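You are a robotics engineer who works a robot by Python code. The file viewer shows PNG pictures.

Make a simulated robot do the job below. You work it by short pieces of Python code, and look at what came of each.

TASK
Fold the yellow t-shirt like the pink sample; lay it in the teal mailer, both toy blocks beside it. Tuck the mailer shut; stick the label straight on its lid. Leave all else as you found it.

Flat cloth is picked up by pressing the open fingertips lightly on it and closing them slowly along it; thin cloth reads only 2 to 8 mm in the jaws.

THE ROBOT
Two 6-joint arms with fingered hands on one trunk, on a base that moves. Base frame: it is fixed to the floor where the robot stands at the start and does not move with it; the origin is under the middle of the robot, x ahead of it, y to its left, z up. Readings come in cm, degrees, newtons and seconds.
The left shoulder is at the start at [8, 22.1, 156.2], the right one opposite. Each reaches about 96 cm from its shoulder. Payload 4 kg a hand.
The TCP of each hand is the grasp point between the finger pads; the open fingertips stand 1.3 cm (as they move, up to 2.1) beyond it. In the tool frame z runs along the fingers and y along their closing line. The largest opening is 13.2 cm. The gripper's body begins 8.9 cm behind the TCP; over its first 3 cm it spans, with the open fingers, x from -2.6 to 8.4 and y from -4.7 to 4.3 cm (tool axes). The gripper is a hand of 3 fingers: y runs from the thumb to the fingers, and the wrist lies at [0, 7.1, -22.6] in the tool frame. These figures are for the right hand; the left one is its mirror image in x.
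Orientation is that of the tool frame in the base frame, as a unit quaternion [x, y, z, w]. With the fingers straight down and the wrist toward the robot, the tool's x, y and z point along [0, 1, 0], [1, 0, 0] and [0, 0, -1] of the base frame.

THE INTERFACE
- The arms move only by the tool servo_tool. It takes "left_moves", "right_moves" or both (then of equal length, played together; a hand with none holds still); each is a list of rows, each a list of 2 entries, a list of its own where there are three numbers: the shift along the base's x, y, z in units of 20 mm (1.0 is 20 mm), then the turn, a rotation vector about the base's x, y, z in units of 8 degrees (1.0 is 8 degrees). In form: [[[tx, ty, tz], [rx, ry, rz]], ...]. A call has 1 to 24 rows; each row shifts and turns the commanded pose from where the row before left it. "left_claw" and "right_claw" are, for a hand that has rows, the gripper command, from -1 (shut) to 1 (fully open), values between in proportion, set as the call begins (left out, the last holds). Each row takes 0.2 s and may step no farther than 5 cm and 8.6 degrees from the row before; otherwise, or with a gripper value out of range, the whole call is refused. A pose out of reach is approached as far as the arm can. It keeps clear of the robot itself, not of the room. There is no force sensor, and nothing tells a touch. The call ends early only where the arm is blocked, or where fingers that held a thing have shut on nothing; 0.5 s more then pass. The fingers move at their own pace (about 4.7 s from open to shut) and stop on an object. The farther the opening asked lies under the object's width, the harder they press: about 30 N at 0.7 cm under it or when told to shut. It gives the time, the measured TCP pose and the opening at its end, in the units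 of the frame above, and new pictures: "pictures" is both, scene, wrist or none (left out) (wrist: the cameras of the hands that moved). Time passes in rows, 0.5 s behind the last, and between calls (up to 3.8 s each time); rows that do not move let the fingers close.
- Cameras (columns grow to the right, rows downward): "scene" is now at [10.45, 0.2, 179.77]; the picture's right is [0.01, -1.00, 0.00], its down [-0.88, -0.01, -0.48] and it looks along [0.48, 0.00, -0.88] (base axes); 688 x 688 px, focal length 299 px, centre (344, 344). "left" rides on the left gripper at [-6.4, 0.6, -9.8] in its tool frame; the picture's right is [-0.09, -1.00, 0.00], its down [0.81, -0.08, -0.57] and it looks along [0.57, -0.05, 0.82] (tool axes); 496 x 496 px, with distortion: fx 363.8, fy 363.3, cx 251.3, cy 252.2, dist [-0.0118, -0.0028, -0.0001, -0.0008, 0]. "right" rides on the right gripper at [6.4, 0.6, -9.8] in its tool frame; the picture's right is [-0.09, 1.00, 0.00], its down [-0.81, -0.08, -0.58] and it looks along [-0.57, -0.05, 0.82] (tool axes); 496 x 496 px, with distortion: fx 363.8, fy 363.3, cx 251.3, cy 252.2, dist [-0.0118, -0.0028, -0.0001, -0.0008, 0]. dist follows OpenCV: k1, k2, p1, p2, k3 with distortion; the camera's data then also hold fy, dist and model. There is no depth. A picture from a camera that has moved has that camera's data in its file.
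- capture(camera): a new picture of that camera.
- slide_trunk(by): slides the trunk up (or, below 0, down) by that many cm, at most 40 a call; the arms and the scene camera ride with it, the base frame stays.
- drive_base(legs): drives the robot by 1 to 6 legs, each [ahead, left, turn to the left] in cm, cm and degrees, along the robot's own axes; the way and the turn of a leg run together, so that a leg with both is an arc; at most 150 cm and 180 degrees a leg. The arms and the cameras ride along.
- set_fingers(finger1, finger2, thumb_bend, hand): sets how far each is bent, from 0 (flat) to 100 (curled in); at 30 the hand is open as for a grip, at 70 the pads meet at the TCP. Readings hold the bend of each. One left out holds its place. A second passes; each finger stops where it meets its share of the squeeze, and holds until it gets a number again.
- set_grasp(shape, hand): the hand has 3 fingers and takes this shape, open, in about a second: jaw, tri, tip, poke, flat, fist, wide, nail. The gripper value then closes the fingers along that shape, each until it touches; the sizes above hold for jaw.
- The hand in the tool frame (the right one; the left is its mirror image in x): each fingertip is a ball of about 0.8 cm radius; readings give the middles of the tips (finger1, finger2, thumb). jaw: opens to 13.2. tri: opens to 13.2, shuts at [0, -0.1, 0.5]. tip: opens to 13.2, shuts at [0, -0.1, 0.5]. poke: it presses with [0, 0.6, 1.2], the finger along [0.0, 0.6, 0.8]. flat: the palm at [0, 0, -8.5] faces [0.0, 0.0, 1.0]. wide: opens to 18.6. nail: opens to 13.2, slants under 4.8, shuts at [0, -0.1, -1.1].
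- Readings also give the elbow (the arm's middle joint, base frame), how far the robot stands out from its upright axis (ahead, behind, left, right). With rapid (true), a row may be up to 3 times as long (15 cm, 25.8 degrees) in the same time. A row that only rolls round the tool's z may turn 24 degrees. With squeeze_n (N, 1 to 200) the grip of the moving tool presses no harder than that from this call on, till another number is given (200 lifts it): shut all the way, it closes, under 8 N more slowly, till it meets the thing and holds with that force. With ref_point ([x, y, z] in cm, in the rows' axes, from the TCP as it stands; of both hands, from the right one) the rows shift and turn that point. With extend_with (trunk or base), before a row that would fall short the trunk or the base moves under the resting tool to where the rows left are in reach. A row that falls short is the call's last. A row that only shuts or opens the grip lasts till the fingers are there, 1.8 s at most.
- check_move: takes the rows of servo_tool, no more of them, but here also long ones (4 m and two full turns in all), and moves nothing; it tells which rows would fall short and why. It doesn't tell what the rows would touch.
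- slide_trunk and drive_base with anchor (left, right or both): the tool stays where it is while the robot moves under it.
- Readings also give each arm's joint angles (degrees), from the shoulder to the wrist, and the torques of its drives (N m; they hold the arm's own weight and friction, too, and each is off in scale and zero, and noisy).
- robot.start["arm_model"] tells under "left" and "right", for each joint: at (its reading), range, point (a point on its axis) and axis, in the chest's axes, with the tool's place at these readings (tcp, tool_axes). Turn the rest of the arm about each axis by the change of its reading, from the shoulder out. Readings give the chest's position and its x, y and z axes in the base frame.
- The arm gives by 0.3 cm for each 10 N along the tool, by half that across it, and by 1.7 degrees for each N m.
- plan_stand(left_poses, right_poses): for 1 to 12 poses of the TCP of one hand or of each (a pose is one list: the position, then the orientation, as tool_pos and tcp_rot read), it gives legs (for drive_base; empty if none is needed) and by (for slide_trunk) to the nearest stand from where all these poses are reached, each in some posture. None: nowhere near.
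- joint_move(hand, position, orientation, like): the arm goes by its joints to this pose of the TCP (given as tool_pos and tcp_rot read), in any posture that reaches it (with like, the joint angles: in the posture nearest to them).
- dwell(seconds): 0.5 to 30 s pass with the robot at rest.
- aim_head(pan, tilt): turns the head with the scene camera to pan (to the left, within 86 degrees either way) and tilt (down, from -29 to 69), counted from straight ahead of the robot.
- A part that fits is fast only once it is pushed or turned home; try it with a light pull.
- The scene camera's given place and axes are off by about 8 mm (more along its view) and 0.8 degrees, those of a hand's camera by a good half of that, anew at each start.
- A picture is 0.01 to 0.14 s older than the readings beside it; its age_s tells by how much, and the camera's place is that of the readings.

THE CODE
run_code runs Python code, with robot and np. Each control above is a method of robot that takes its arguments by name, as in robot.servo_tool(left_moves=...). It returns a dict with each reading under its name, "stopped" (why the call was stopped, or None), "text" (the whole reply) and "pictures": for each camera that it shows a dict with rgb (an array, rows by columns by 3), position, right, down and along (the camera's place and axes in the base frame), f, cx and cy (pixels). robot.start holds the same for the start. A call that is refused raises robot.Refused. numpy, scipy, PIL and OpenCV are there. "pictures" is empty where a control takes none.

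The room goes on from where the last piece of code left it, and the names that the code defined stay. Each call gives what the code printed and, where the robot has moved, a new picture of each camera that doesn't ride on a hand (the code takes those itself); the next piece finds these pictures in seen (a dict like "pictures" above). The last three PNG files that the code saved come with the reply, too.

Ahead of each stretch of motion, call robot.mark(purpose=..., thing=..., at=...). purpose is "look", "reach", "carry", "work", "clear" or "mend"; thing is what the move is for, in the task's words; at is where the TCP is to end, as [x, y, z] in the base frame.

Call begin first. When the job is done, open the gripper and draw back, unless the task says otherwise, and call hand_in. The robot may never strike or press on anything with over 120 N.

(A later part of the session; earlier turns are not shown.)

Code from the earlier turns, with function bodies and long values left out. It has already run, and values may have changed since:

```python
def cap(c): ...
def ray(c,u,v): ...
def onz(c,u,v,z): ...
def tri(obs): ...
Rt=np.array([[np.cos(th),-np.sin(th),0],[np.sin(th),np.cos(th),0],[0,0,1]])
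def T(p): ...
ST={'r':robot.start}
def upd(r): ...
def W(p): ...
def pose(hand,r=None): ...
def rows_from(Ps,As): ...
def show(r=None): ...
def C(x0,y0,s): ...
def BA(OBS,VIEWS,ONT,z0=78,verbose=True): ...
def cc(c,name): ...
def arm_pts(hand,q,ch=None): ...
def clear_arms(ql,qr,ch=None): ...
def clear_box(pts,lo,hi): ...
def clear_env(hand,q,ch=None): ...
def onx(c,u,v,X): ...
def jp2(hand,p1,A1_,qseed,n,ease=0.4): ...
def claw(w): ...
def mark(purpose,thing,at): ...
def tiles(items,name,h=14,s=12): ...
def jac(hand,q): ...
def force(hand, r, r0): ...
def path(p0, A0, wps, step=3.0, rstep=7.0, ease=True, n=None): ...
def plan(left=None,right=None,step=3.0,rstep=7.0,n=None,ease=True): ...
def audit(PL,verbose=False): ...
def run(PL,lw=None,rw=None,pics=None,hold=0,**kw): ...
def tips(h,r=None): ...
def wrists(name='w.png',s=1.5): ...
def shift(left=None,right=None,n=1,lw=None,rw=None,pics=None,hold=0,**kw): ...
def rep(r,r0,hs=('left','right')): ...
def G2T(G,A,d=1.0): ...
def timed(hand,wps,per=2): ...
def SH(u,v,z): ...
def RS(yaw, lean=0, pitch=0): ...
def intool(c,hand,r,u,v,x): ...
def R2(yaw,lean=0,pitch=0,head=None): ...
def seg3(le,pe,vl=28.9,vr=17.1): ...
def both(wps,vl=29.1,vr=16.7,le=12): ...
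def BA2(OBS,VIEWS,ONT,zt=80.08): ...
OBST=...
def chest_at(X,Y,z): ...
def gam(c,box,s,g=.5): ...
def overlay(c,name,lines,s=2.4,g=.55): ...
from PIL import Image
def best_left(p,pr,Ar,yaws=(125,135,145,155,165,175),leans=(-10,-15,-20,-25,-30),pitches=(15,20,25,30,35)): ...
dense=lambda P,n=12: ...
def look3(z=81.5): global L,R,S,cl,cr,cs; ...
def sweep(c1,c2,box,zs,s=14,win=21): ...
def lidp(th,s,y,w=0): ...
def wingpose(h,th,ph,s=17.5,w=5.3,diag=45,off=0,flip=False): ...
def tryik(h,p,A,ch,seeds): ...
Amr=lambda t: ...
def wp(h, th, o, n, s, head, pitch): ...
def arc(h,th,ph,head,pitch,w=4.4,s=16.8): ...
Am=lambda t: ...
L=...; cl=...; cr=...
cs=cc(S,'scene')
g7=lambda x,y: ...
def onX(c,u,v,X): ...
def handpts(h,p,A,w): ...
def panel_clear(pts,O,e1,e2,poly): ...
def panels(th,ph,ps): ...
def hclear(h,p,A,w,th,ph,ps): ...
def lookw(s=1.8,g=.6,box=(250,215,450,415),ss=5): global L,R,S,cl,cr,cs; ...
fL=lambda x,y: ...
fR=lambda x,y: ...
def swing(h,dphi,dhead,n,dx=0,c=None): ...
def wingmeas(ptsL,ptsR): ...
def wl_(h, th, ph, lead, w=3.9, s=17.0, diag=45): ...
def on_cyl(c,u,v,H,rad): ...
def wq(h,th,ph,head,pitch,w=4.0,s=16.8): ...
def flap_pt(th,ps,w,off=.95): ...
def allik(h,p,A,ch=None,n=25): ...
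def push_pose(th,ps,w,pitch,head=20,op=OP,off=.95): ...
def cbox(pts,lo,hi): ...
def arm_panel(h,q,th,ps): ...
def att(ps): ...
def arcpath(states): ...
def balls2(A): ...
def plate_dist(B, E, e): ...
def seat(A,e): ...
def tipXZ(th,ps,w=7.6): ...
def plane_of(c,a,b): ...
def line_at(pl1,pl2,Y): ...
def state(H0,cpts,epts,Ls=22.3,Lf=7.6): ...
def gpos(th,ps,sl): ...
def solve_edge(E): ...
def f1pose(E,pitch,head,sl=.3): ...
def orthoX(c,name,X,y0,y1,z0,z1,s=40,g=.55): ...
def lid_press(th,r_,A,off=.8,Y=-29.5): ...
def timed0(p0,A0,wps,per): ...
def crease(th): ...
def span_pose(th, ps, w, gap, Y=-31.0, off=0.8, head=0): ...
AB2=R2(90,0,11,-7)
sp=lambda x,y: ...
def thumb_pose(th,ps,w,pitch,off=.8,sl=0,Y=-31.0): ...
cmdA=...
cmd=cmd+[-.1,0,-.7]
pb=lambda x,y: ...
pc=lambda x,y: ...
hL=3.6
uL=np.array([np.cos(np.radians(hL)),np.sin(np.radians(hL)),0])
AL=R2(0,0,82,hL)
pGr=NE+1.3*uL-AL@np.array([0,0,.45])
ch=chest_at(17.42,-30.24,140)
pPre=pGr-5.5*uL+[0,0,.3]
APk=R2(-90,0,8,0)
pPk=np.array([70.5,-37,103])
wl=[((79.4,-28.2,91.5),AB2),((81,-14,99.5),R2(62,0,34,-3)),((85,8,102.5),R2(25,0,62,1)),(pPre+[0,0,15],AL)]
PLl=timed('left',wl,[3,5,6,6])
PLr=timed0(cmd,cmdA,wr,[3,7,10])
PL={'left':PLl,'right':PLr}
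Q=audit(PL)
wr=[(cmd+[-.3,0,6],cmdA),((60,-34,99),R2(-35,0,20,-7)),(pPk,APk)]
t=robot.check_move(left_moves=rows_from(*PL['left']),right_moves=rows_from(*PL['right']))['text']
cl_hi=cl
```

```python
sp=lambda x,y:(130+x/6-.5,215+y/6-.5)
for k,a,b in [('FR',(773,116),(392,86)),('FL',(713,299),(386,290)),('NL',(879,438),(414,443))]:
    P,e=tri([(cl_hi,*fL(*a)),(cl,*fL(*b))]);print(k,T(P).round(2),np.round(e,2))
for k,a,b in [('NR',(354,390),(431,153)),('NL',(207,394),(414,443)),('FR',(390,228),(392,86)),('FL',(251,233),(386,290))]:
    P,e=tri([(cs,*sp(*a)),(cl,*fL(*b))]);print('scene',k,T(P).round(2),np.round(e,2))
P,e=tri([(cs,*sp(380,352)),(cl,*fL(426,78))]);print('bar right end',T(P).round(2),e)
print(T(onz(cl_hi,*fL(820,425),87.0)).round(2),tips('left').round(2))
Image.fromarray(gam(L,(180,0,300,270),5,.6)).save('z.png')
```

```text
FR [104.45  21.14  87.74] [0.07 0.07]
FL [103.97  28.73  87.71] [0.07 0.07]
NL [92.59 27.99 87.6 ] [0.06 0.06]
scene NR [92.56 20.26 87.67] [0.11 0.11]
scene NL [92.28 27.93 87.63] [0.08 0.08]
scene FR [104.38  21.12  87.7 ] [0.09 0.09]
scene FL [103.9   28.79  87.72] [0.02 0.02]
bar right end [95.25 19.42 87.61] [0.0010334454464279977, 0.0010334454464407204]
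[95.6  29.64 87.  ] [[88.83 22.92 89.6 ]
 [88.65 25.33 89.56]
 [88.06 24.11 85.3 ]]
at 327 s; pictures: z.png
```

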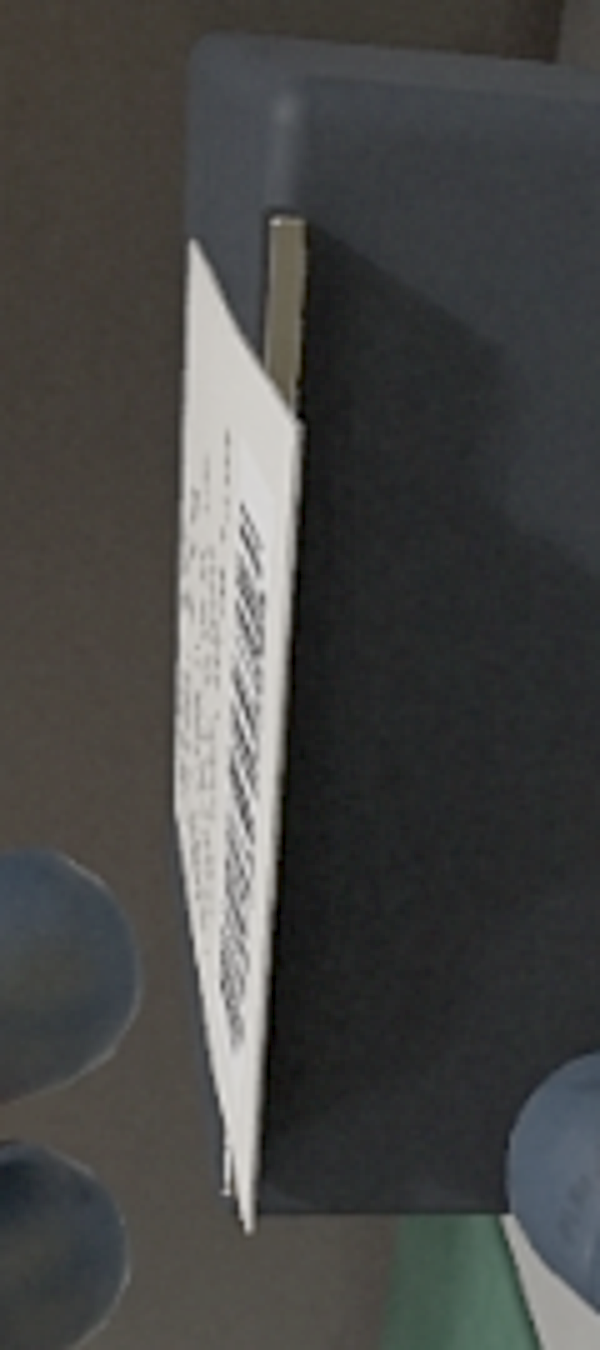

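```python
pl,Al=pose('left')
tgt=np.array([93.42,24.21,87.76])
mark('reach','label',tgt)
PL={'left':timed('left',[(pl+(tgt-pl)*.75,Al),(tgt,Al)],[2,2])}
t=robot.check_move(left_moves=rows_from(*PL['left']))['text'];print(t[:60])
if t.startswith('every row'):
    r=run(PL);show();print(tips('left').round(2))
    L=cap('left');cl=cc(L,'left');Image.fromarray(gam(L,(0,0,496,496),1.8,.6)).save('a.png')
    ok=np.abs(pose('left')[0]-tgt).max()<.3
    if ok:
        r=shift(left=(0,0,0),n=1,lw=0,squeeze_n=6);show();print(tips('left').round(2),r['left_fingertips'],r['left_bend'])
        lookw(1.8,.6,(130,215,280,345),6)
```

```text
every row is in reach
left fingertips at the last pose, as n
t 328.6 base [ 17.42 -30.24] 25.2 chest z 140.26
left [93.5  24.17 87.76] z [ 0.99  0.06 -0.14] y [0.14 0.01 0.99] w 2.64 q [33.9, 32.5, 0.0, 42.5, 30.5, -41.0, -47.3]
right [ 70.68 -37.03 103.01] z [ 0.13  0.   -0.99] y [ 0.01 -1.    0.  ] w 4.16 q [-11.0, 16.7, 0.0, 115.3, 40.8, -110.0, 119.7]
[[94.33 23.02 89.8 ]
 [94.16 25.43 89.76]
 [93.55 24.22 85.5 ]]
t 330.6 base [ 17.42 -30.24] 25.2 chest z 140.26
left [93.52 24.17 87.75] z [ 0.99  0.06 -0.14] y [0.14 0.01 0.99] w 0.0 q [33.9, 32.5, 0.0, 42.4, 30.5, -41.0, -47.2]
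right [ 70.68 -37.03 103.01] z [ 0.13  0.   -0.99] y [ 0.01 -1.    0.  ] w 4.16 q [-11.0, 16.7, 0.0, 115.3, 40.8, -110.0, 119.7]
[[94.19 23.07 88.44]
 [94.04 25.4  88.45]
 [93.81 24.2  87.06]] [[-1.14, 0.77, 0.5], [1.19, 0.77, 0.5], [0.0, -0.64, 0.39]] [70.0, 70.0, 70.0]
at 331 s; pictures: scene, a.png, w.png, s.png
```

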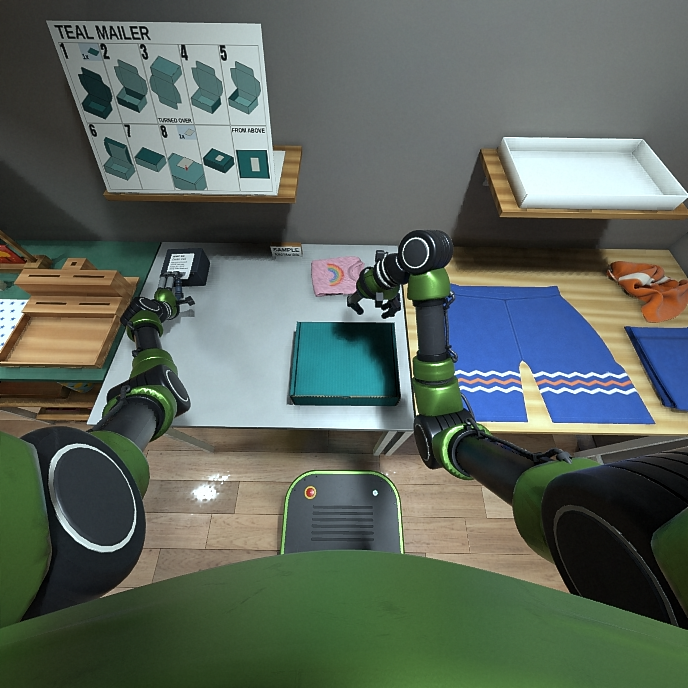

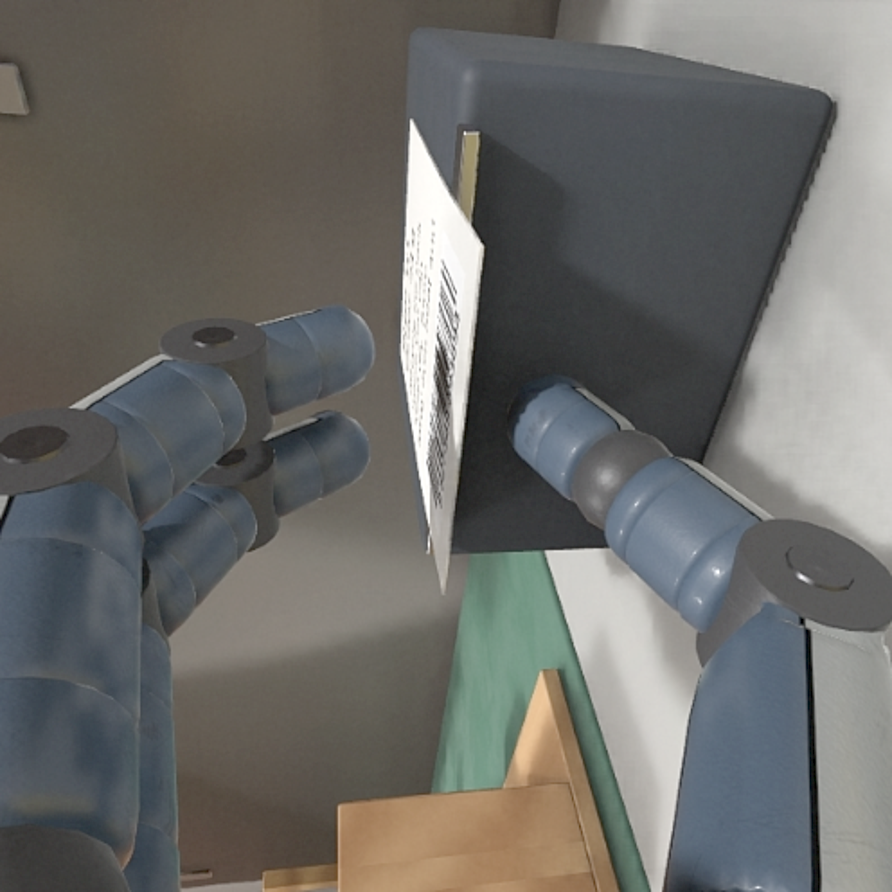

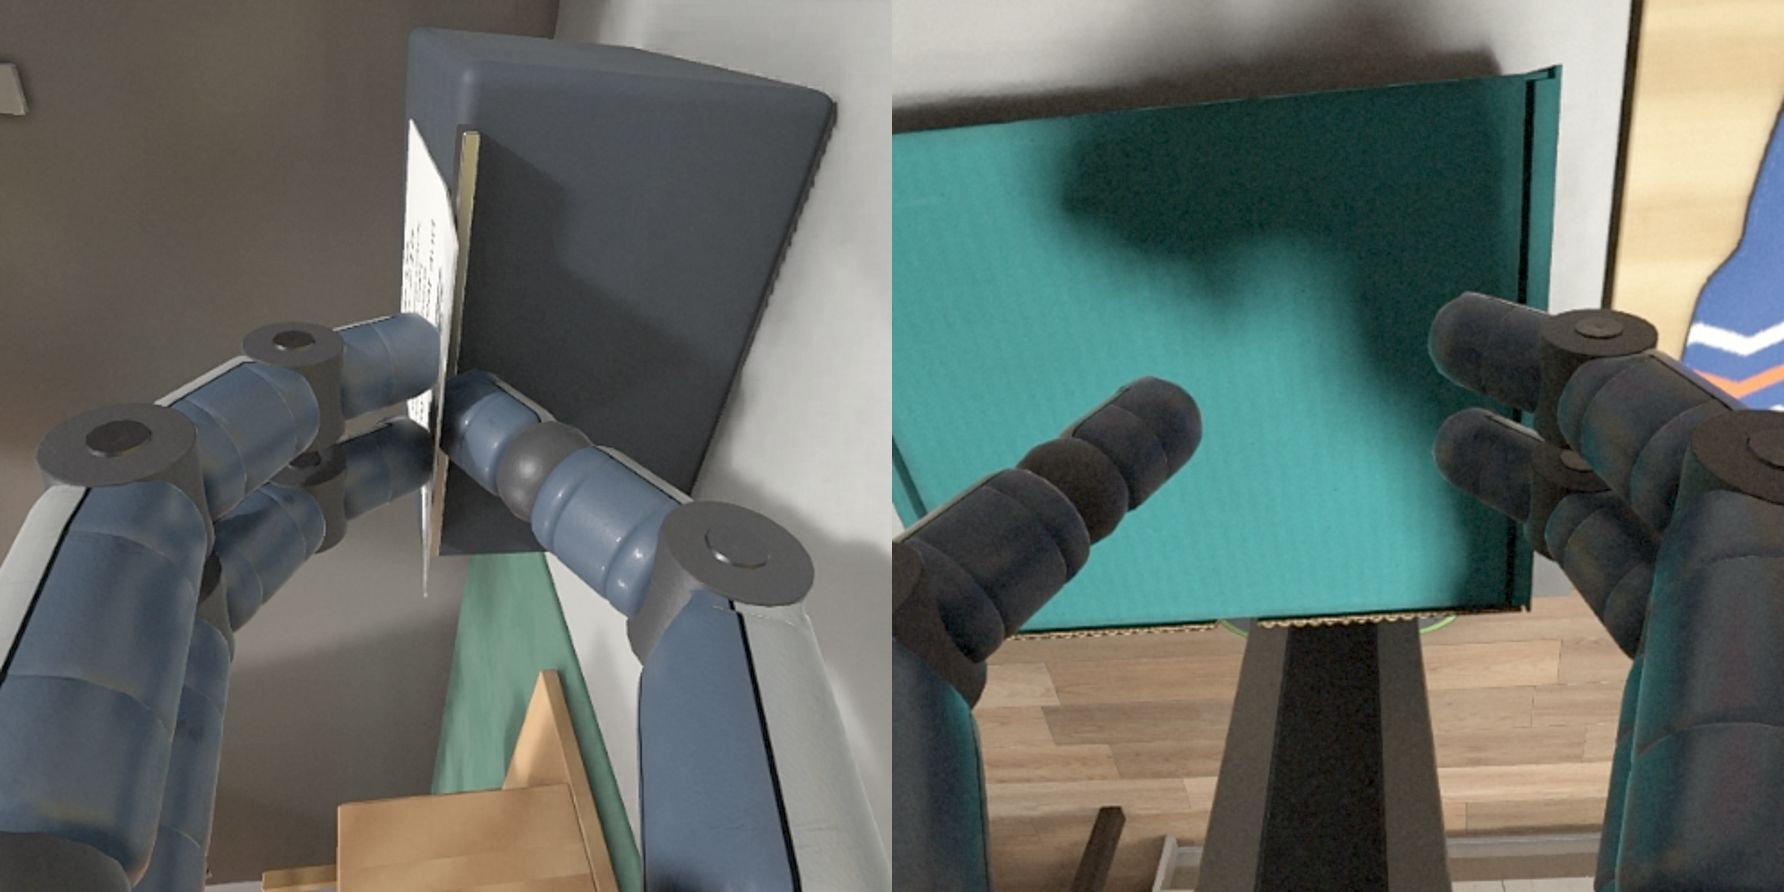

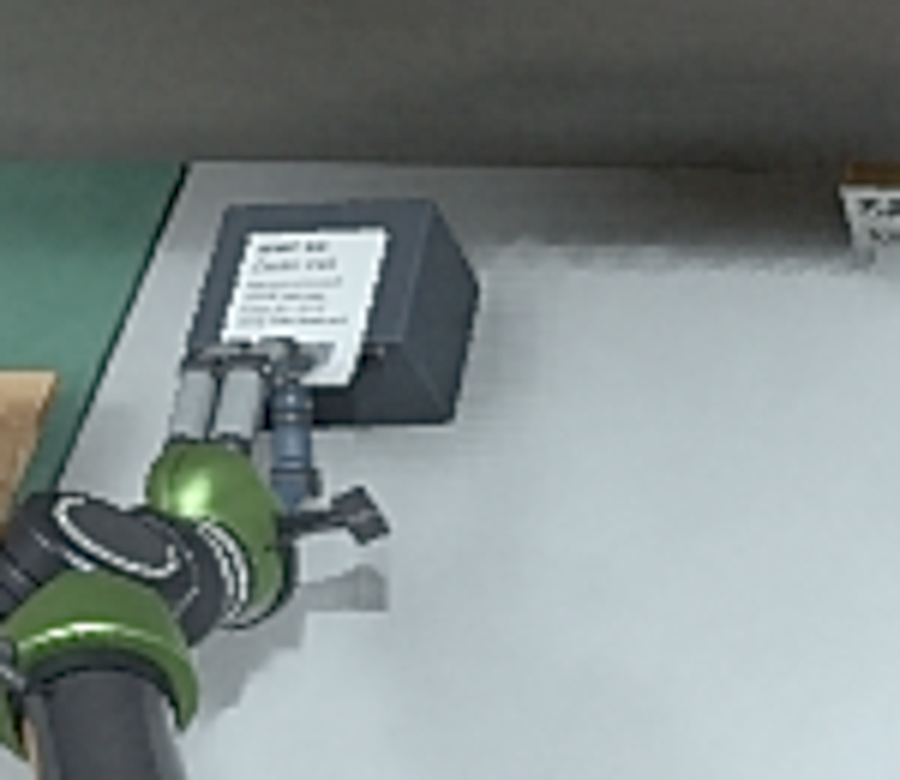

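```python
r0=ST['r'];pl,Al=pose('left')
wl=[(pl+[.1,0,1.6],R2(0,0,78,hL)),(pl+[.5,0,4.0],R2(0,0,72,hL)),(pl+[.2,0,7.0],R2(0,0,70,hL)),(pl+[-2.5,-.2,10.0],R2(0,0,72,hL))]
PL={'left':timed('left',wl,[3,3,3,2])}
audit(PL)
t=robot.check_move(left_moves=rows_from(*PL['left']))['text'];print(t[:60])
if t.startswith('every row'):
    mark('carry','label',wl[-1][0])
    r=run(PL);show();print(tips('left').round(2),r['left_fingertips'],r['left_bend'])
    lookw(1.8,.6,(130,215,280,345),6)
```

```text
left n 11 ikerr 0.0 qend [ 34.  28.   0.  73.  16. -73. -31.] maxdq 7.0 env {'shelf': 10.3, 'stand': 0.6, 'table': 3.6, 'boxall': 24.7}
arms 31.2
every row is in reach
left fingertips at the last pose, as n
t 333.6 base [ 17.42 -30.24] 25.2 chest z 140.26
left [90.91 24.01 97.78] z [ 0.95  0.06 -0.31] y [0.31 0.02 0.95] w 0.0 q [34.2, 27.4, 0.0, 73.9, 16.2, -73.6, -31.3]
right [ 70.71 -37.02 102.98] z [ 0.13  0.   -0.99] y [ 0.01 -1.    0.  ] w 4.16 q [-11.0, 16.7, 0.0, 115.2, 40.8, -110.0, 119.7]
[[91.63 22.78 98.27]
 [91.55 25.24 98.36]
 [90.97 24.02 97.02]] [[-1.27, 0.67, 0.46], [1.19, 0.77, 0.5], [0.01, -0.7, 0.29]] [70.0, 70.0, 71.0]
at 334 s; pictures: scene, w.png, s.png
```

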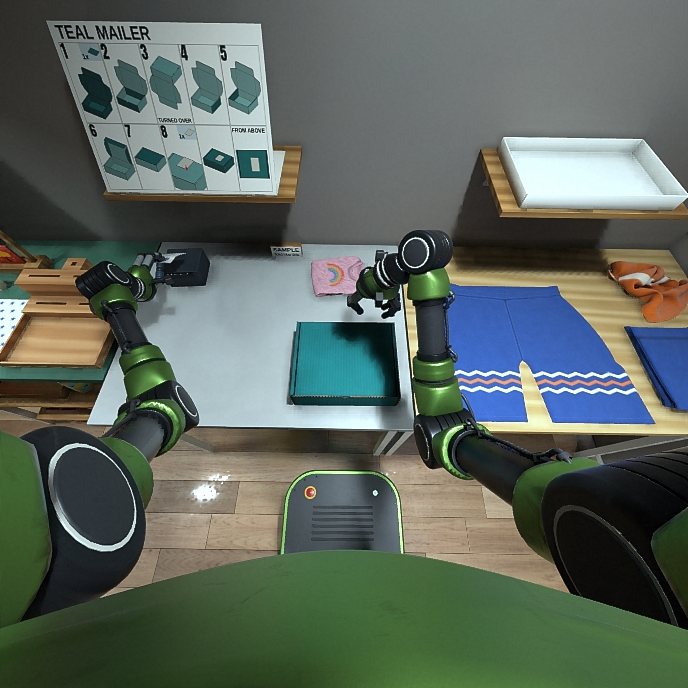

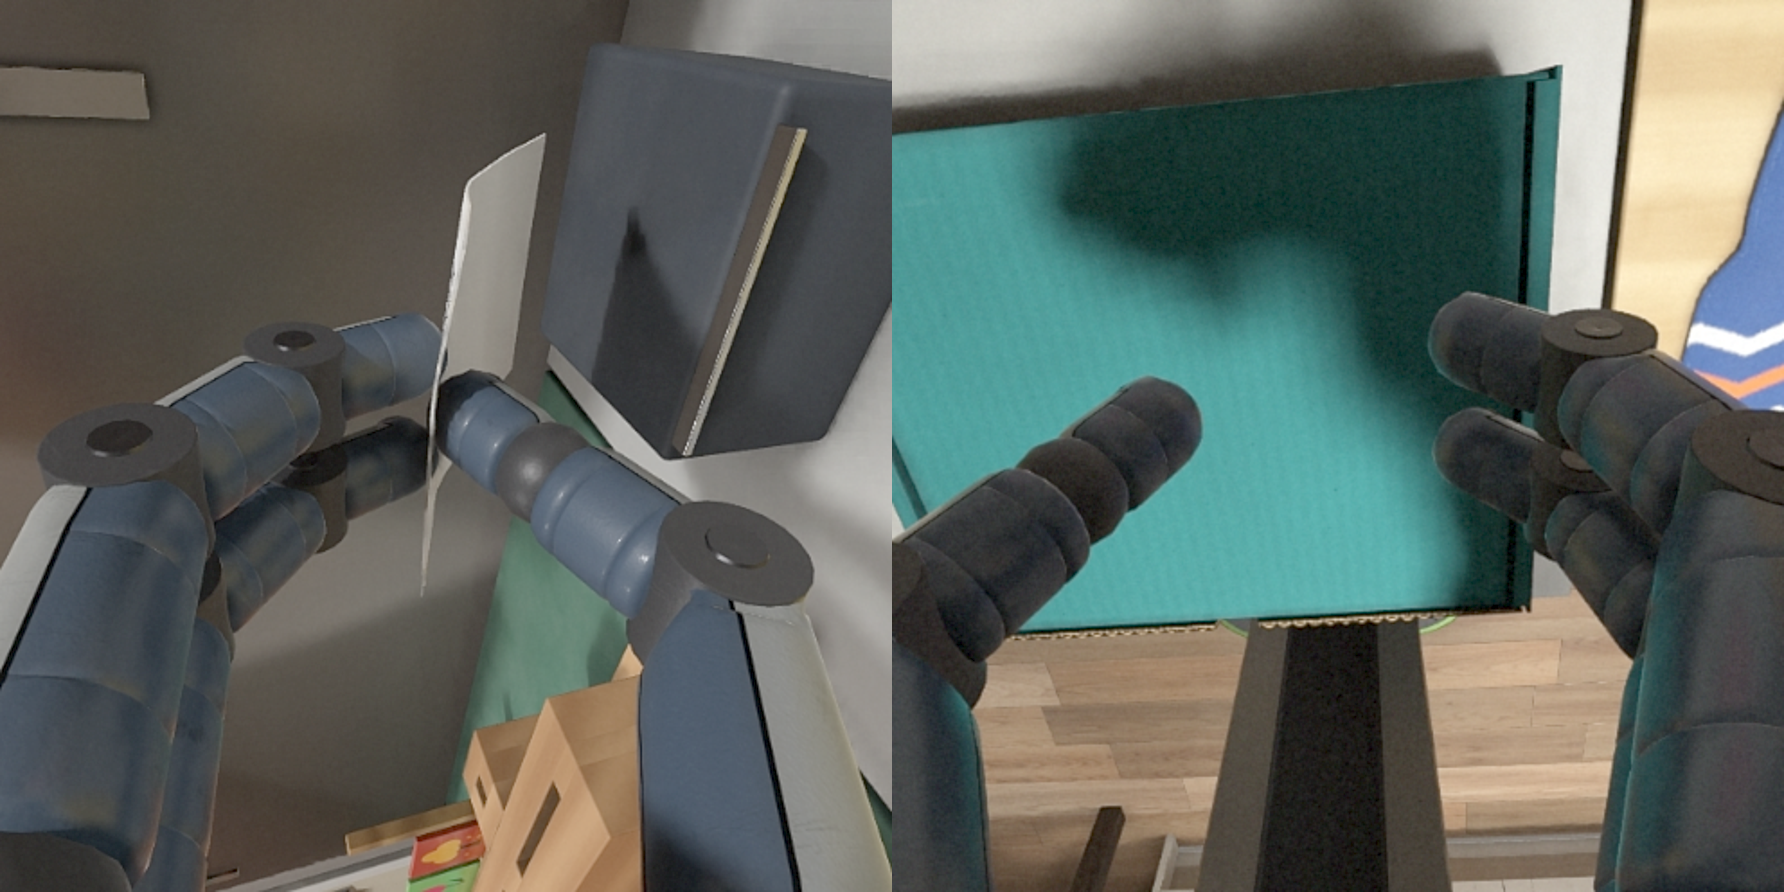

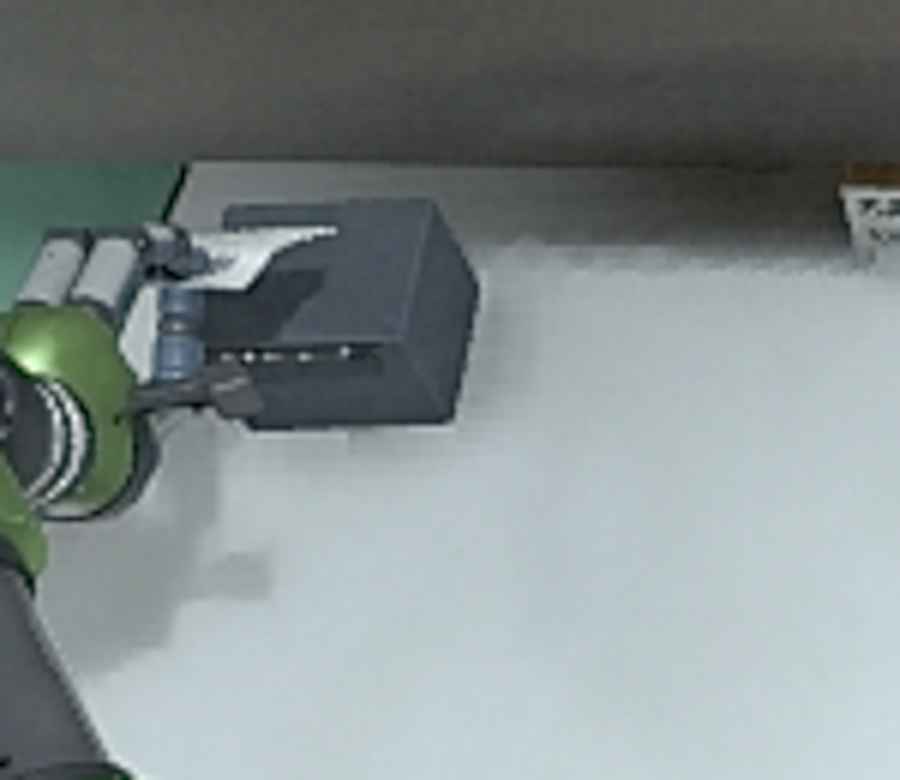

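```python
pl,Al=pose('left')
P,e=tri([(cs,*sp(336,231)),(cl,*fL(546,133))]);P=T(P);print('far right',P.round(2),e,'tool',(Al.T@(P-pl)).round(2))
P,e=tri([(cs,*sp(245,289)),(cl,*fL(456,250))]);P=T(P);print('near right',P.round(2),e,'tool',(Al.T@(P-pl)).round(2))
def on_toolx(c,u,v,x,pl,Al):
    o,d=ray(c,u,v);o=Al.T@(T(o)-pl);d=Al.T@Rt.T@d;return (o+d*(x-o[0])/d[0]).round(2)
for nm,(x,y),tx in [('FR',(546,133),-3.85),('r2',(500,157),-3.85),('r3',(468,181),-3.85),('r4',(461,215),-3.85),('NR',(455,250),-3.85),('NL',(421,597),3.85),('far mid',(527,270),0)]:print(nm,on_toolx(cl,*fL(x,y),tx,pl,Al))
Image.fromarray(gam(L,(200,50,330,350),4,.7)).save('z.png')
```

```text
far right [99.22 20.55 92.66] [0.09296285448943253, 0.09296285448944477] tool [-3.95 -2.36  9.27]
near right [89.61 19.85 98.48] [0.15846643367038382, 0.15846643367037394] tool [-4.07  0.18 -1.69]
FR [-3.85 -2.33  9.56]
r2 [-3.85 -0.79  5.45]
r3 [-3.85 -0.01  2.78]
r4 [-3.85  0.15  0.34]
NR [-3.85  0.26 -1.46]
NL [ 3.85  0.25 -0.78]
far mid [ 0.   -2.39  9.35]
at 334 s; pictures: z.png
```

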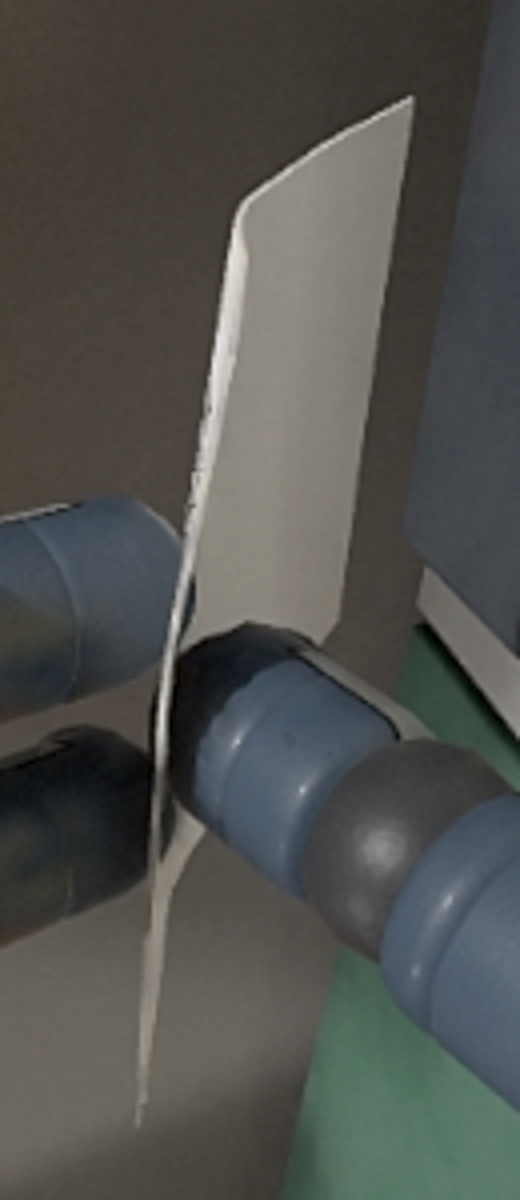

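```python
print('FL',on_toolx(cl,285.3,203.5,3.75,pl,Al))
LC=np.array([65.05,-30.5]);hB=-.55
AH=R2(0,0,62,hB)
pH=np.array([63.4,-30.45,96.9])
wl=[((82,14,99.5),R2(0,0,70,2.5)),((68,-16,99.5),R2(0,0,65,.3)),(pH,AH)]
PL={'left':timed('left',wl,[5,9,6])}
Q=audit(PL);print(Q['left'][::4].round())
print([round((p+A@np.array([0,-2.4,9.4]))[2],1) for p,A in zip(*PL['left'])])
t=robot.check_move(left_moves=rows_from(*PL['left']))['text'];print(t[:60])
if t.startswith('every row'):
    mark('carry','label',pH)
    r=run(PL);show();print(r['left_fingertips'],r['left_bend'])
    lookw(1.8,.6,(260,280,430,420),6)
```

```text
FL [ 3.75 -2.61 10.1 ]
left n 20 ikerr 0.0 qend [-47.  -9.   0. 124. -16. -99.  41.] maxdq 7.0 env {'shelf': 10.3, 'stand': 9.8, 'table': 14.6, 'boxall': 6.4}
arms 6.8
[[ 34.  28.   0.  73.  16. -73. -31.]
 [ 31.  13.   0.  98.  14. -84. -26.]
 [ 21.  -2.   0. 118.   9. -89. -17.]
 [ -4. -14.   0. 131.  -2. -91.   4.]
 [-30. -14.   0. 132. -12. -96.  26.]
 [-47.  -9.   0. 124. -16. -99.  41.]]
[np.float64(92.6), np.float64(93.0), np.float64(93.4), np.float64(93.8), np.float64(94.0), np.float64(94.0), np.float64(94.0), np.float64(93.9), np.float64(93.8), np.float64(93.7), np.float64(93.6), np.float64(93.6), np.float64(93.5), np.float64(93.4), np.float64(93.4), np.float64(93.2), np.float64(92.8), np.float64(92.3), np.float64(91.7), np.float64(91.0), np.float64(90.4)]
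every row is in reach
left fingertips at the last pose, as n
t 338.8 base [ 17.42 -30.24] 25.2 chest z 140.26
left [ 63.42 -30.46  96.95] z [ 0.89 -0.01 -0.46] y [ 0.46 -0.01  0.89] w 0.0 q [-46.9, -9.1, 0.0, 124.2, -16.3, -99.1, 41.5]
right [ 70.65 -37.12 102.94] z [ 0.14  0.   -0.99] y [ 0.01 -1.   -0.  ] w 4.16 q [-11.0, 16.7, 0.0, 115.0, 40.7, -109.8, 119.6]
[[-1.27, 0.67, 0.46], [1.19, 0.77, 0.5], [0.01, -0.7, 0.44]] [70.0, 71.0, 70.0]
at 339 s; pictures: scene, w.png, s.png
```

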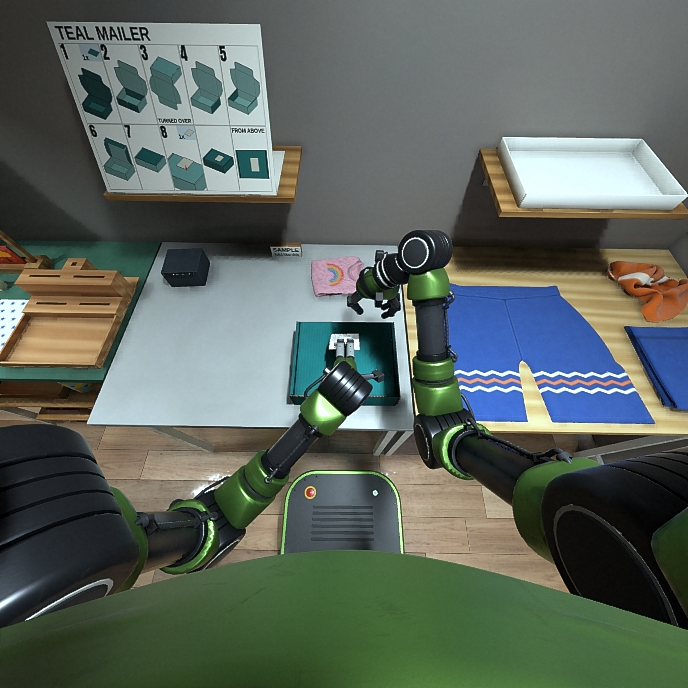

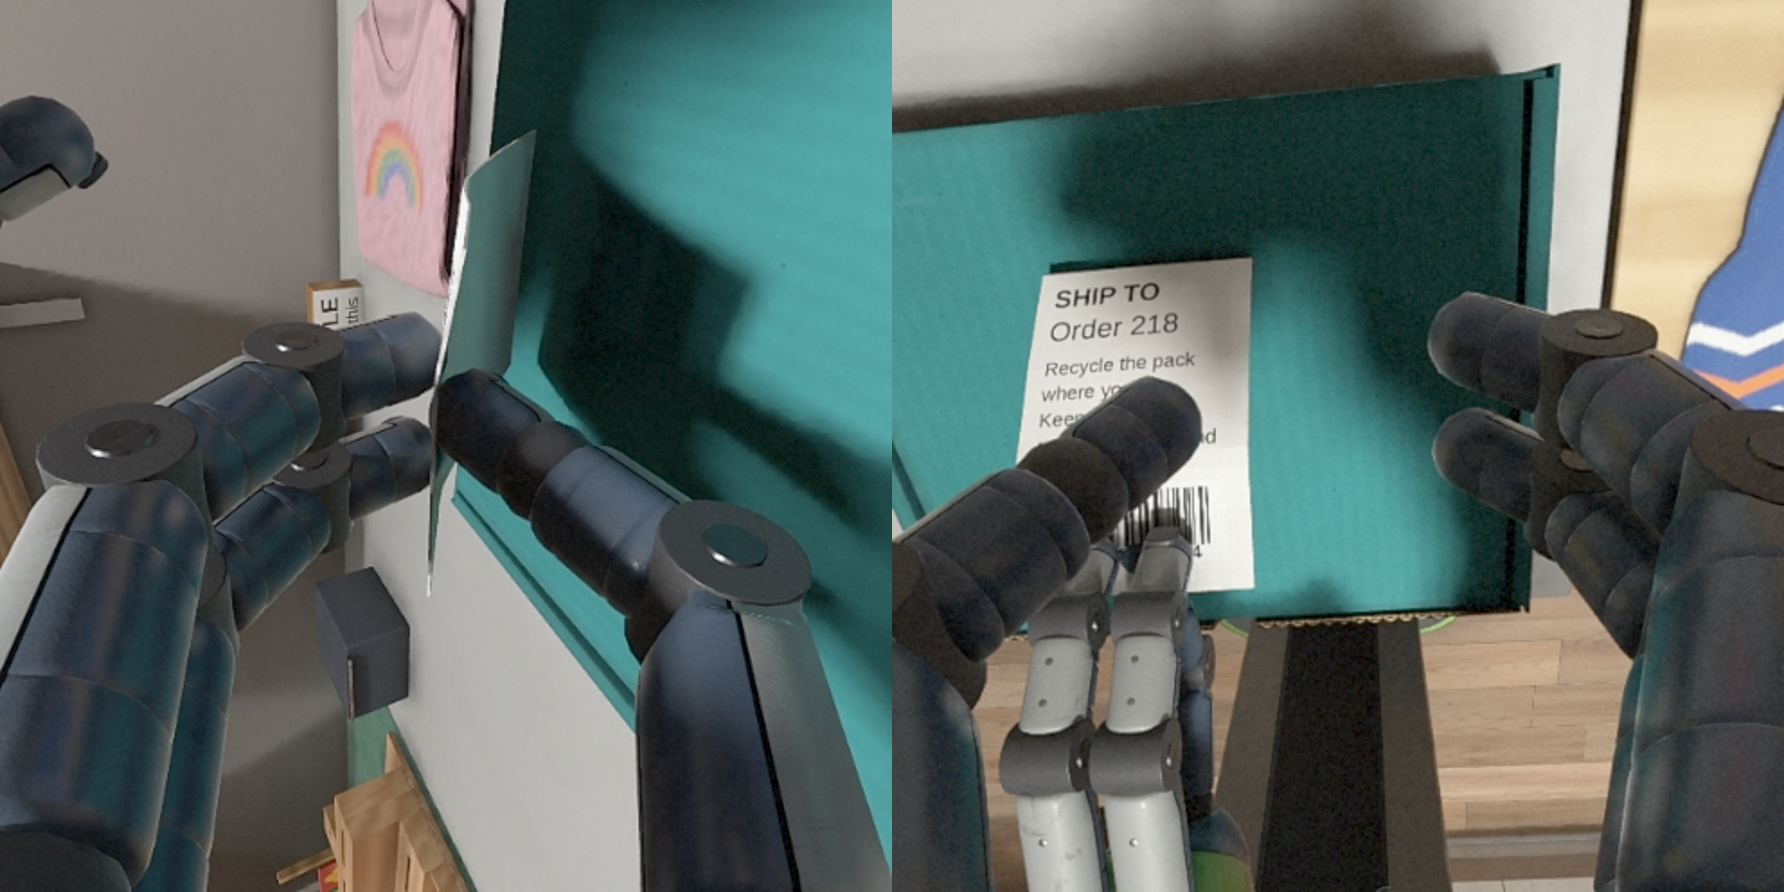

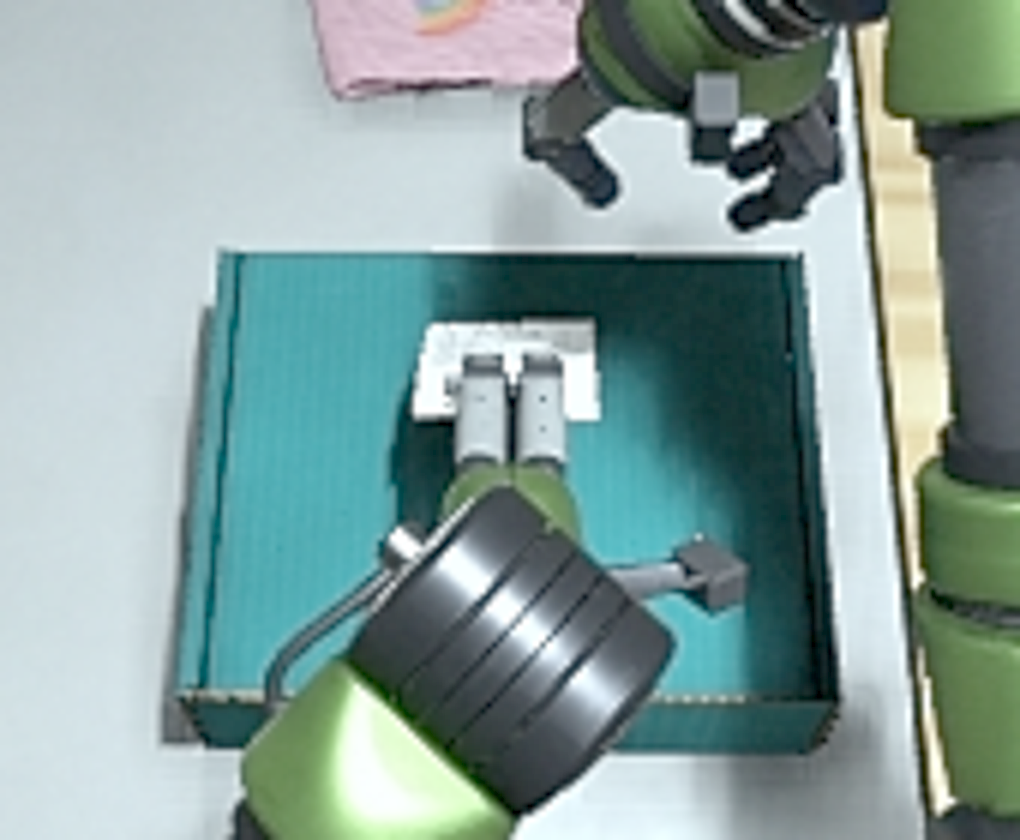

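```python
sp=lambda x,y:(260+x/6-.5,280+y/6-.5)
o={}
for k,obs in dict(FR=[(cr,*fR(1251.5,257.5)),(cl,*fL(537,129)),(cs,*sp(596,318))],FL=[(cr,*fR(1043.5,274.5)),(cl,*fL(510,361)),(cs,*sp(429,322))],NR=[(cr,*fR(1254,588)),(cs,*sp(600,419))]).items():
    P,e=tri(obs);o[k]=T(P);print(k,o[k].round(2),np.round(e,2))
    if k!='NR':print('   R+L',T(tri(obs[:2])[0]).round(2),'R+S',T(tri(obs[::2])[0]).round(2))
print('NL',T(onz(cs,*sp(413,418),o['NR'][2])).round(2),'NR',T(onz(cs,*sp(600,419),o['NR'][2])).round(2))
d=o['FL']-o['FR'];print('far edge yaw',np.degrees(np.arctan2(-d[0],d[1])).round(2),'len',np.linalg.norm(d).round(2))
d=o['FR']-o['NR'];print('right edge yaw',np.degrees(np.arctan2(d[1],d[0])).round(2),'len',np.linalg.norm(d).round(2))
b=[T(onz(cr,*fR(x,y),88.3)) for x,y in [(900,131),(1500,75),(1270,618),(1450,609),(1524,84),(1513,420),(1560,63),(1529,611)]];print(np.round(b,2))
print('back edge yaw',np.degrees(np.arctan2(-(b[0]-b[1])[0],(b[0]-b[1])[1])).round(2),'side yaw',np.degrees(np.arctan2((b[6]-b[7])[1],(b[6]-b[7])[0])).round(2))
print('box scene',{k:T(onz(cs,*sp(x,y),88.3)).round(2).tolist() for k,(x,y) in dict(BL=(220,250),BR=(803,254),FL=(176,697),FR=(838,701)).items()})
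```

```text
FR [ 71.5  -34.42  90.22] [0.13 0.06 0.19]
   R+L [ 71.55 -34.32  90.2 ] R+S [ 71.51 -34.45  90.19]
FL [ 71.52 -26.75  89.84] [0.03 0.11 0.12]
   R+L [ 71.57 -26.8   89.92] R+S [ 71.51 -26.67  89.67]
NR [ 62.64 -34.14  97.  ] [0.15 0.15]
NL [ 62.6  -26.53  97.  ] NR [ 62.59 -34.29  97.  ]
far edge yaw -0.19 len 7.68
right edge yaw -1.76 len 11.17
[[ 76.58 -22.38  88.3 ]
 [ 76.41 -43.1   88.3 ]
 [ 54.   -32.23  88.3 ]
 [ 53.9  -41.08  88.3 ]
 [ 76.08 -43.9   88.3 ]
 [ 63.78 -43.84  88.3 ]
 [ 76.59 -45.06  88.3 ]
 [ 53.48 -44.91  88.3 ]]
back edge yaw -0.48 side yaw -0.38
box scene {'BL': [76.36, -16.19, 88.3], 'BR': [76.27, -45.0, 88.3], 'FL': [53.41, -16.12, 88.3], 'FR': [53.37, -44.83, 88.3]}
at 339 s; pictures: none, as the robot has not moved
```

```python
hB=-.2
pl,Al=pose('left')
wl=[((62.87,-30.42,95.25),R2(0,0,62,hB)),((62.2,-30.42,94.3),R2(0,0,60,hB)),((61.6,-30.42,93.1),R2(0,0,57,hB)),((61.1,-30.42,91.7),R2(0,0,54,hB))]
PLl=timed('left',wl,[3,2,2,2])
APr=R2(-90,0,-8,-.4);pHv=np.array([69.0,-30.5,93.5])
PLr=timed('right',[((71.0,-33.5,100),R2(-90,0,2,0)),(pHv,APr)],[4,5])
PL={'left':PLl,'right':PLr}
Q=audit(PL);print(Q['right'][:,5].round())
t=robot.check_move(left_moves=rows_from(*PL['left']),right_moves=rows_from(*PL['right']))['text'];print(t[:60])
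if t.startswith('every row'):
    mark('carry','label',wl[-1][0])
    r=run(PL);show();rA=r;print(tips('right').round(2),tips('left').round(2))
    lookw(1.8,.6,(260,280,430,420),6)
```

```text
left n 9 ikerr 0.0 qend [ -46.  -10.    0.  120.  -10. -100.   43.] maxdq 1.0 env {'shelf': 35.3, 'stand': 57.8, 'table': 9.8, 'boxall': 1.5}
right n 9 ikerr 0.0 qend [ -18.   19.    0.   94.   41. -102.  124.] maxdq 3.0 env {'shelf': 20.8, 'stand': 52.4, 'table': 11.6, 'boxall': 3.3}
arms 3.6
[-110. -109. -108. -107. -106. -106. -105. -104. -103. -102.]
every row is in reach
left fingertips at the last pose, as n
t 341.1 base [ 17.42 -30.24] 25.2 chest z 140.27
left [ 61.12 -30.35  91.69] z [ 0.81 -0.   -0.59] y [ 0.59 -0.    0.81] w 0.0 q [-46.6, -10.1, 0.0, 119.9, -10.5, -100.0, 44.0]
right [ 68.98 -30.48  93.56] z [-0.14  0.   -0.99] y [-0.01 -1.    0.  ] w 4.16 q [-17.8, 18.4, 0.0, 95.1, 41.0, -101.9, 124.2]
[[ 70.09 -33.43  92.94]
 [ 67.77 -33.34  93.18]
 [ 69.   -27.51  93.17]] [[ 61.88 -31.62  91.96]
 [ 61.98 -29.16  92.02]
 [ 61.06 -30.34  90.87]]
at 341 s; pictures: scene, w.png, s.png
```

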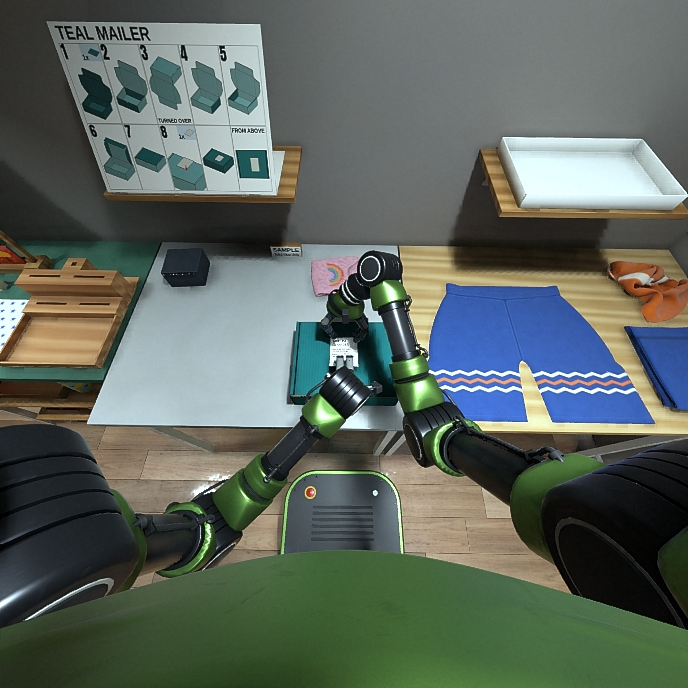

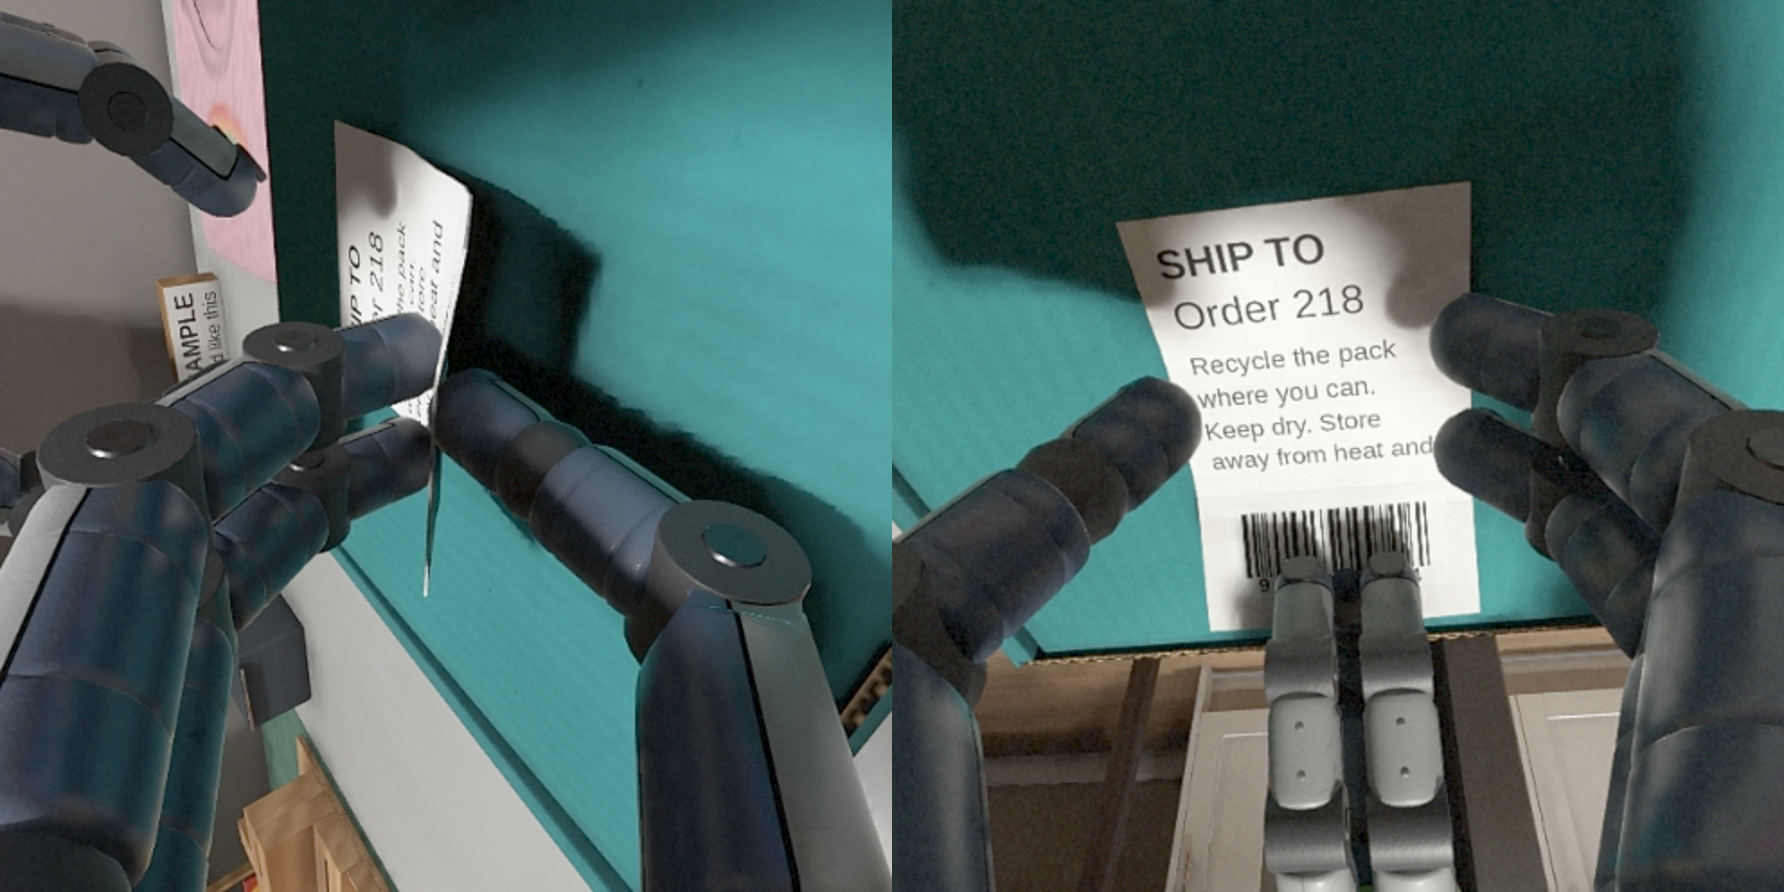

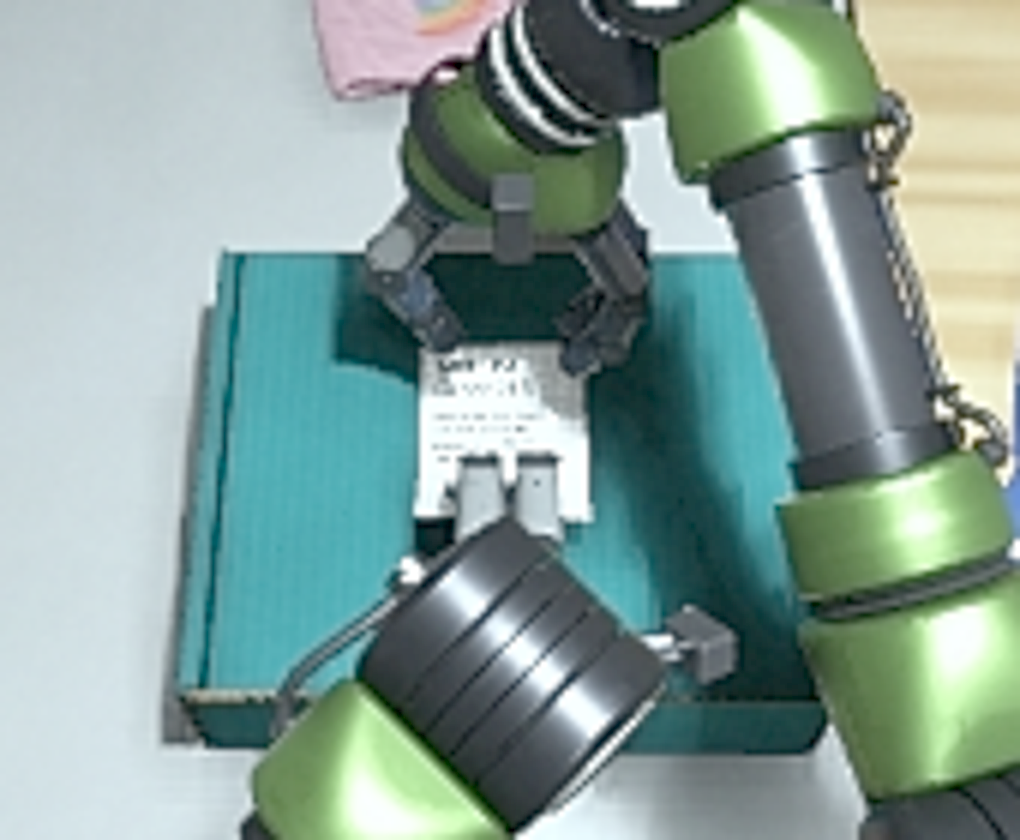

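```python
zl=88.35
FL_,FR_=[T(onz(cr,*fR(x,y),zl)) for x,y in [(1116,222),(1470,181)]]
l2,r2=[T(onz(cr,*fR(x,y),zl)) for x,y in [(1160,345),(1470,290)]]
print(FL_.round(2),FR_.round(2),l2.round(2),r2.round(2))
d=FL_-FR_;print('yaw',np.degrees(np.arctan2(-d[0],d[1])).round(2),np.linalg.norm(d).round(2),np.degrees(np.arctan2((FL_-l2)[1],(FL_-l2)[0])).round(2),np.degrees(np.arctan2((FR_-r2)[1],(FR_-r2)[0])).round(2))
f=[T(onz(cr,*fR(x,y),88.25)) for x,y in [(1040,661),(1250,647),(1440,637),(1600,627)]];print(np.round(f,2),np.degrees(np.arctan2(-(f[0]-f[3])[0],(f[0]-f[3])[1])).round(2))
P,e=tri([(cr,*fR(1470,181)),(cl,*fL(335,120))]);print(T(P).round(2),e)
for k,a,b in [('NL',(1210,631),(415,519)),('NR',(1480,612),(593,522))]:
    P,e=tri([(cr,*fR(*a)),(cs,*sp(*b))]);print(k,T(P).round(2),np.round(e,2))
```

```text
[ 71.01 -26.28  88.35] [ 71.04 -33.93  88.35] [ 67.83 -26.3   88.35] [ 68.49 -33.98  88.35]
yaw 0.27 7.65 0.37 1.16
[[ 53.62 -16.95  88.25]
 [ 53.62 -25.63  88.25]
 [ 53.39 -33.16  88.25]
 [ 53.29 -39.37  88.25]] -0.84
[ 71.2  -33.91  88.76] [0.04187176106550971, 0.0418717610655268]
NL [ 60.37 -26.32  91.82] [0.11 0.11]
NR [ 60.25 -34.05  91.75] [0.12 0.12]
at 341 s; pictures: none, as the robot has not moved
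```

```python
APr=R2(-90,0,-2,-.4)
pr,Ar=pose('right')
pz=np.array([69.0,-30.1,89.3])
PL={'right':timed('right',[(pz+[0,0,1.0],APr),(pz,APr)],[3,2])}
t=robot.check_move(right_moves=rows_from(*PL['right']))['text'];print(t[:60])
if t.startswith('every row'):
    mark('work','label',pz)
    r=run(PL);rep(r,rA);print(tips('right').round(2))
    lookw(1.8,.6,(260,280,430,420),6)
```

```text
every row is in reach
right fingertips at the last pose, as 
left [ 61.08 -30.35  91.64] F [ 1.51 -0.25 -0.8 ] bend [70.0, 70.0, 70.0] w 0.0 tipz [91.91 91.97 90.81]
right [ 69.04 -30.06  89.97] F [-2.63 -1.05 16.24] bend [58.0, 57.0, 57.0] w 4.28 tipz [89.47 89.48 89.58]
[[ 70.24 -33.01  89.47]
 [ 67.85 -32.96  89.48]
 [ 69.08 -27.09  89.58]]
at 343 s; pictures: scene, w.png, s.png
```

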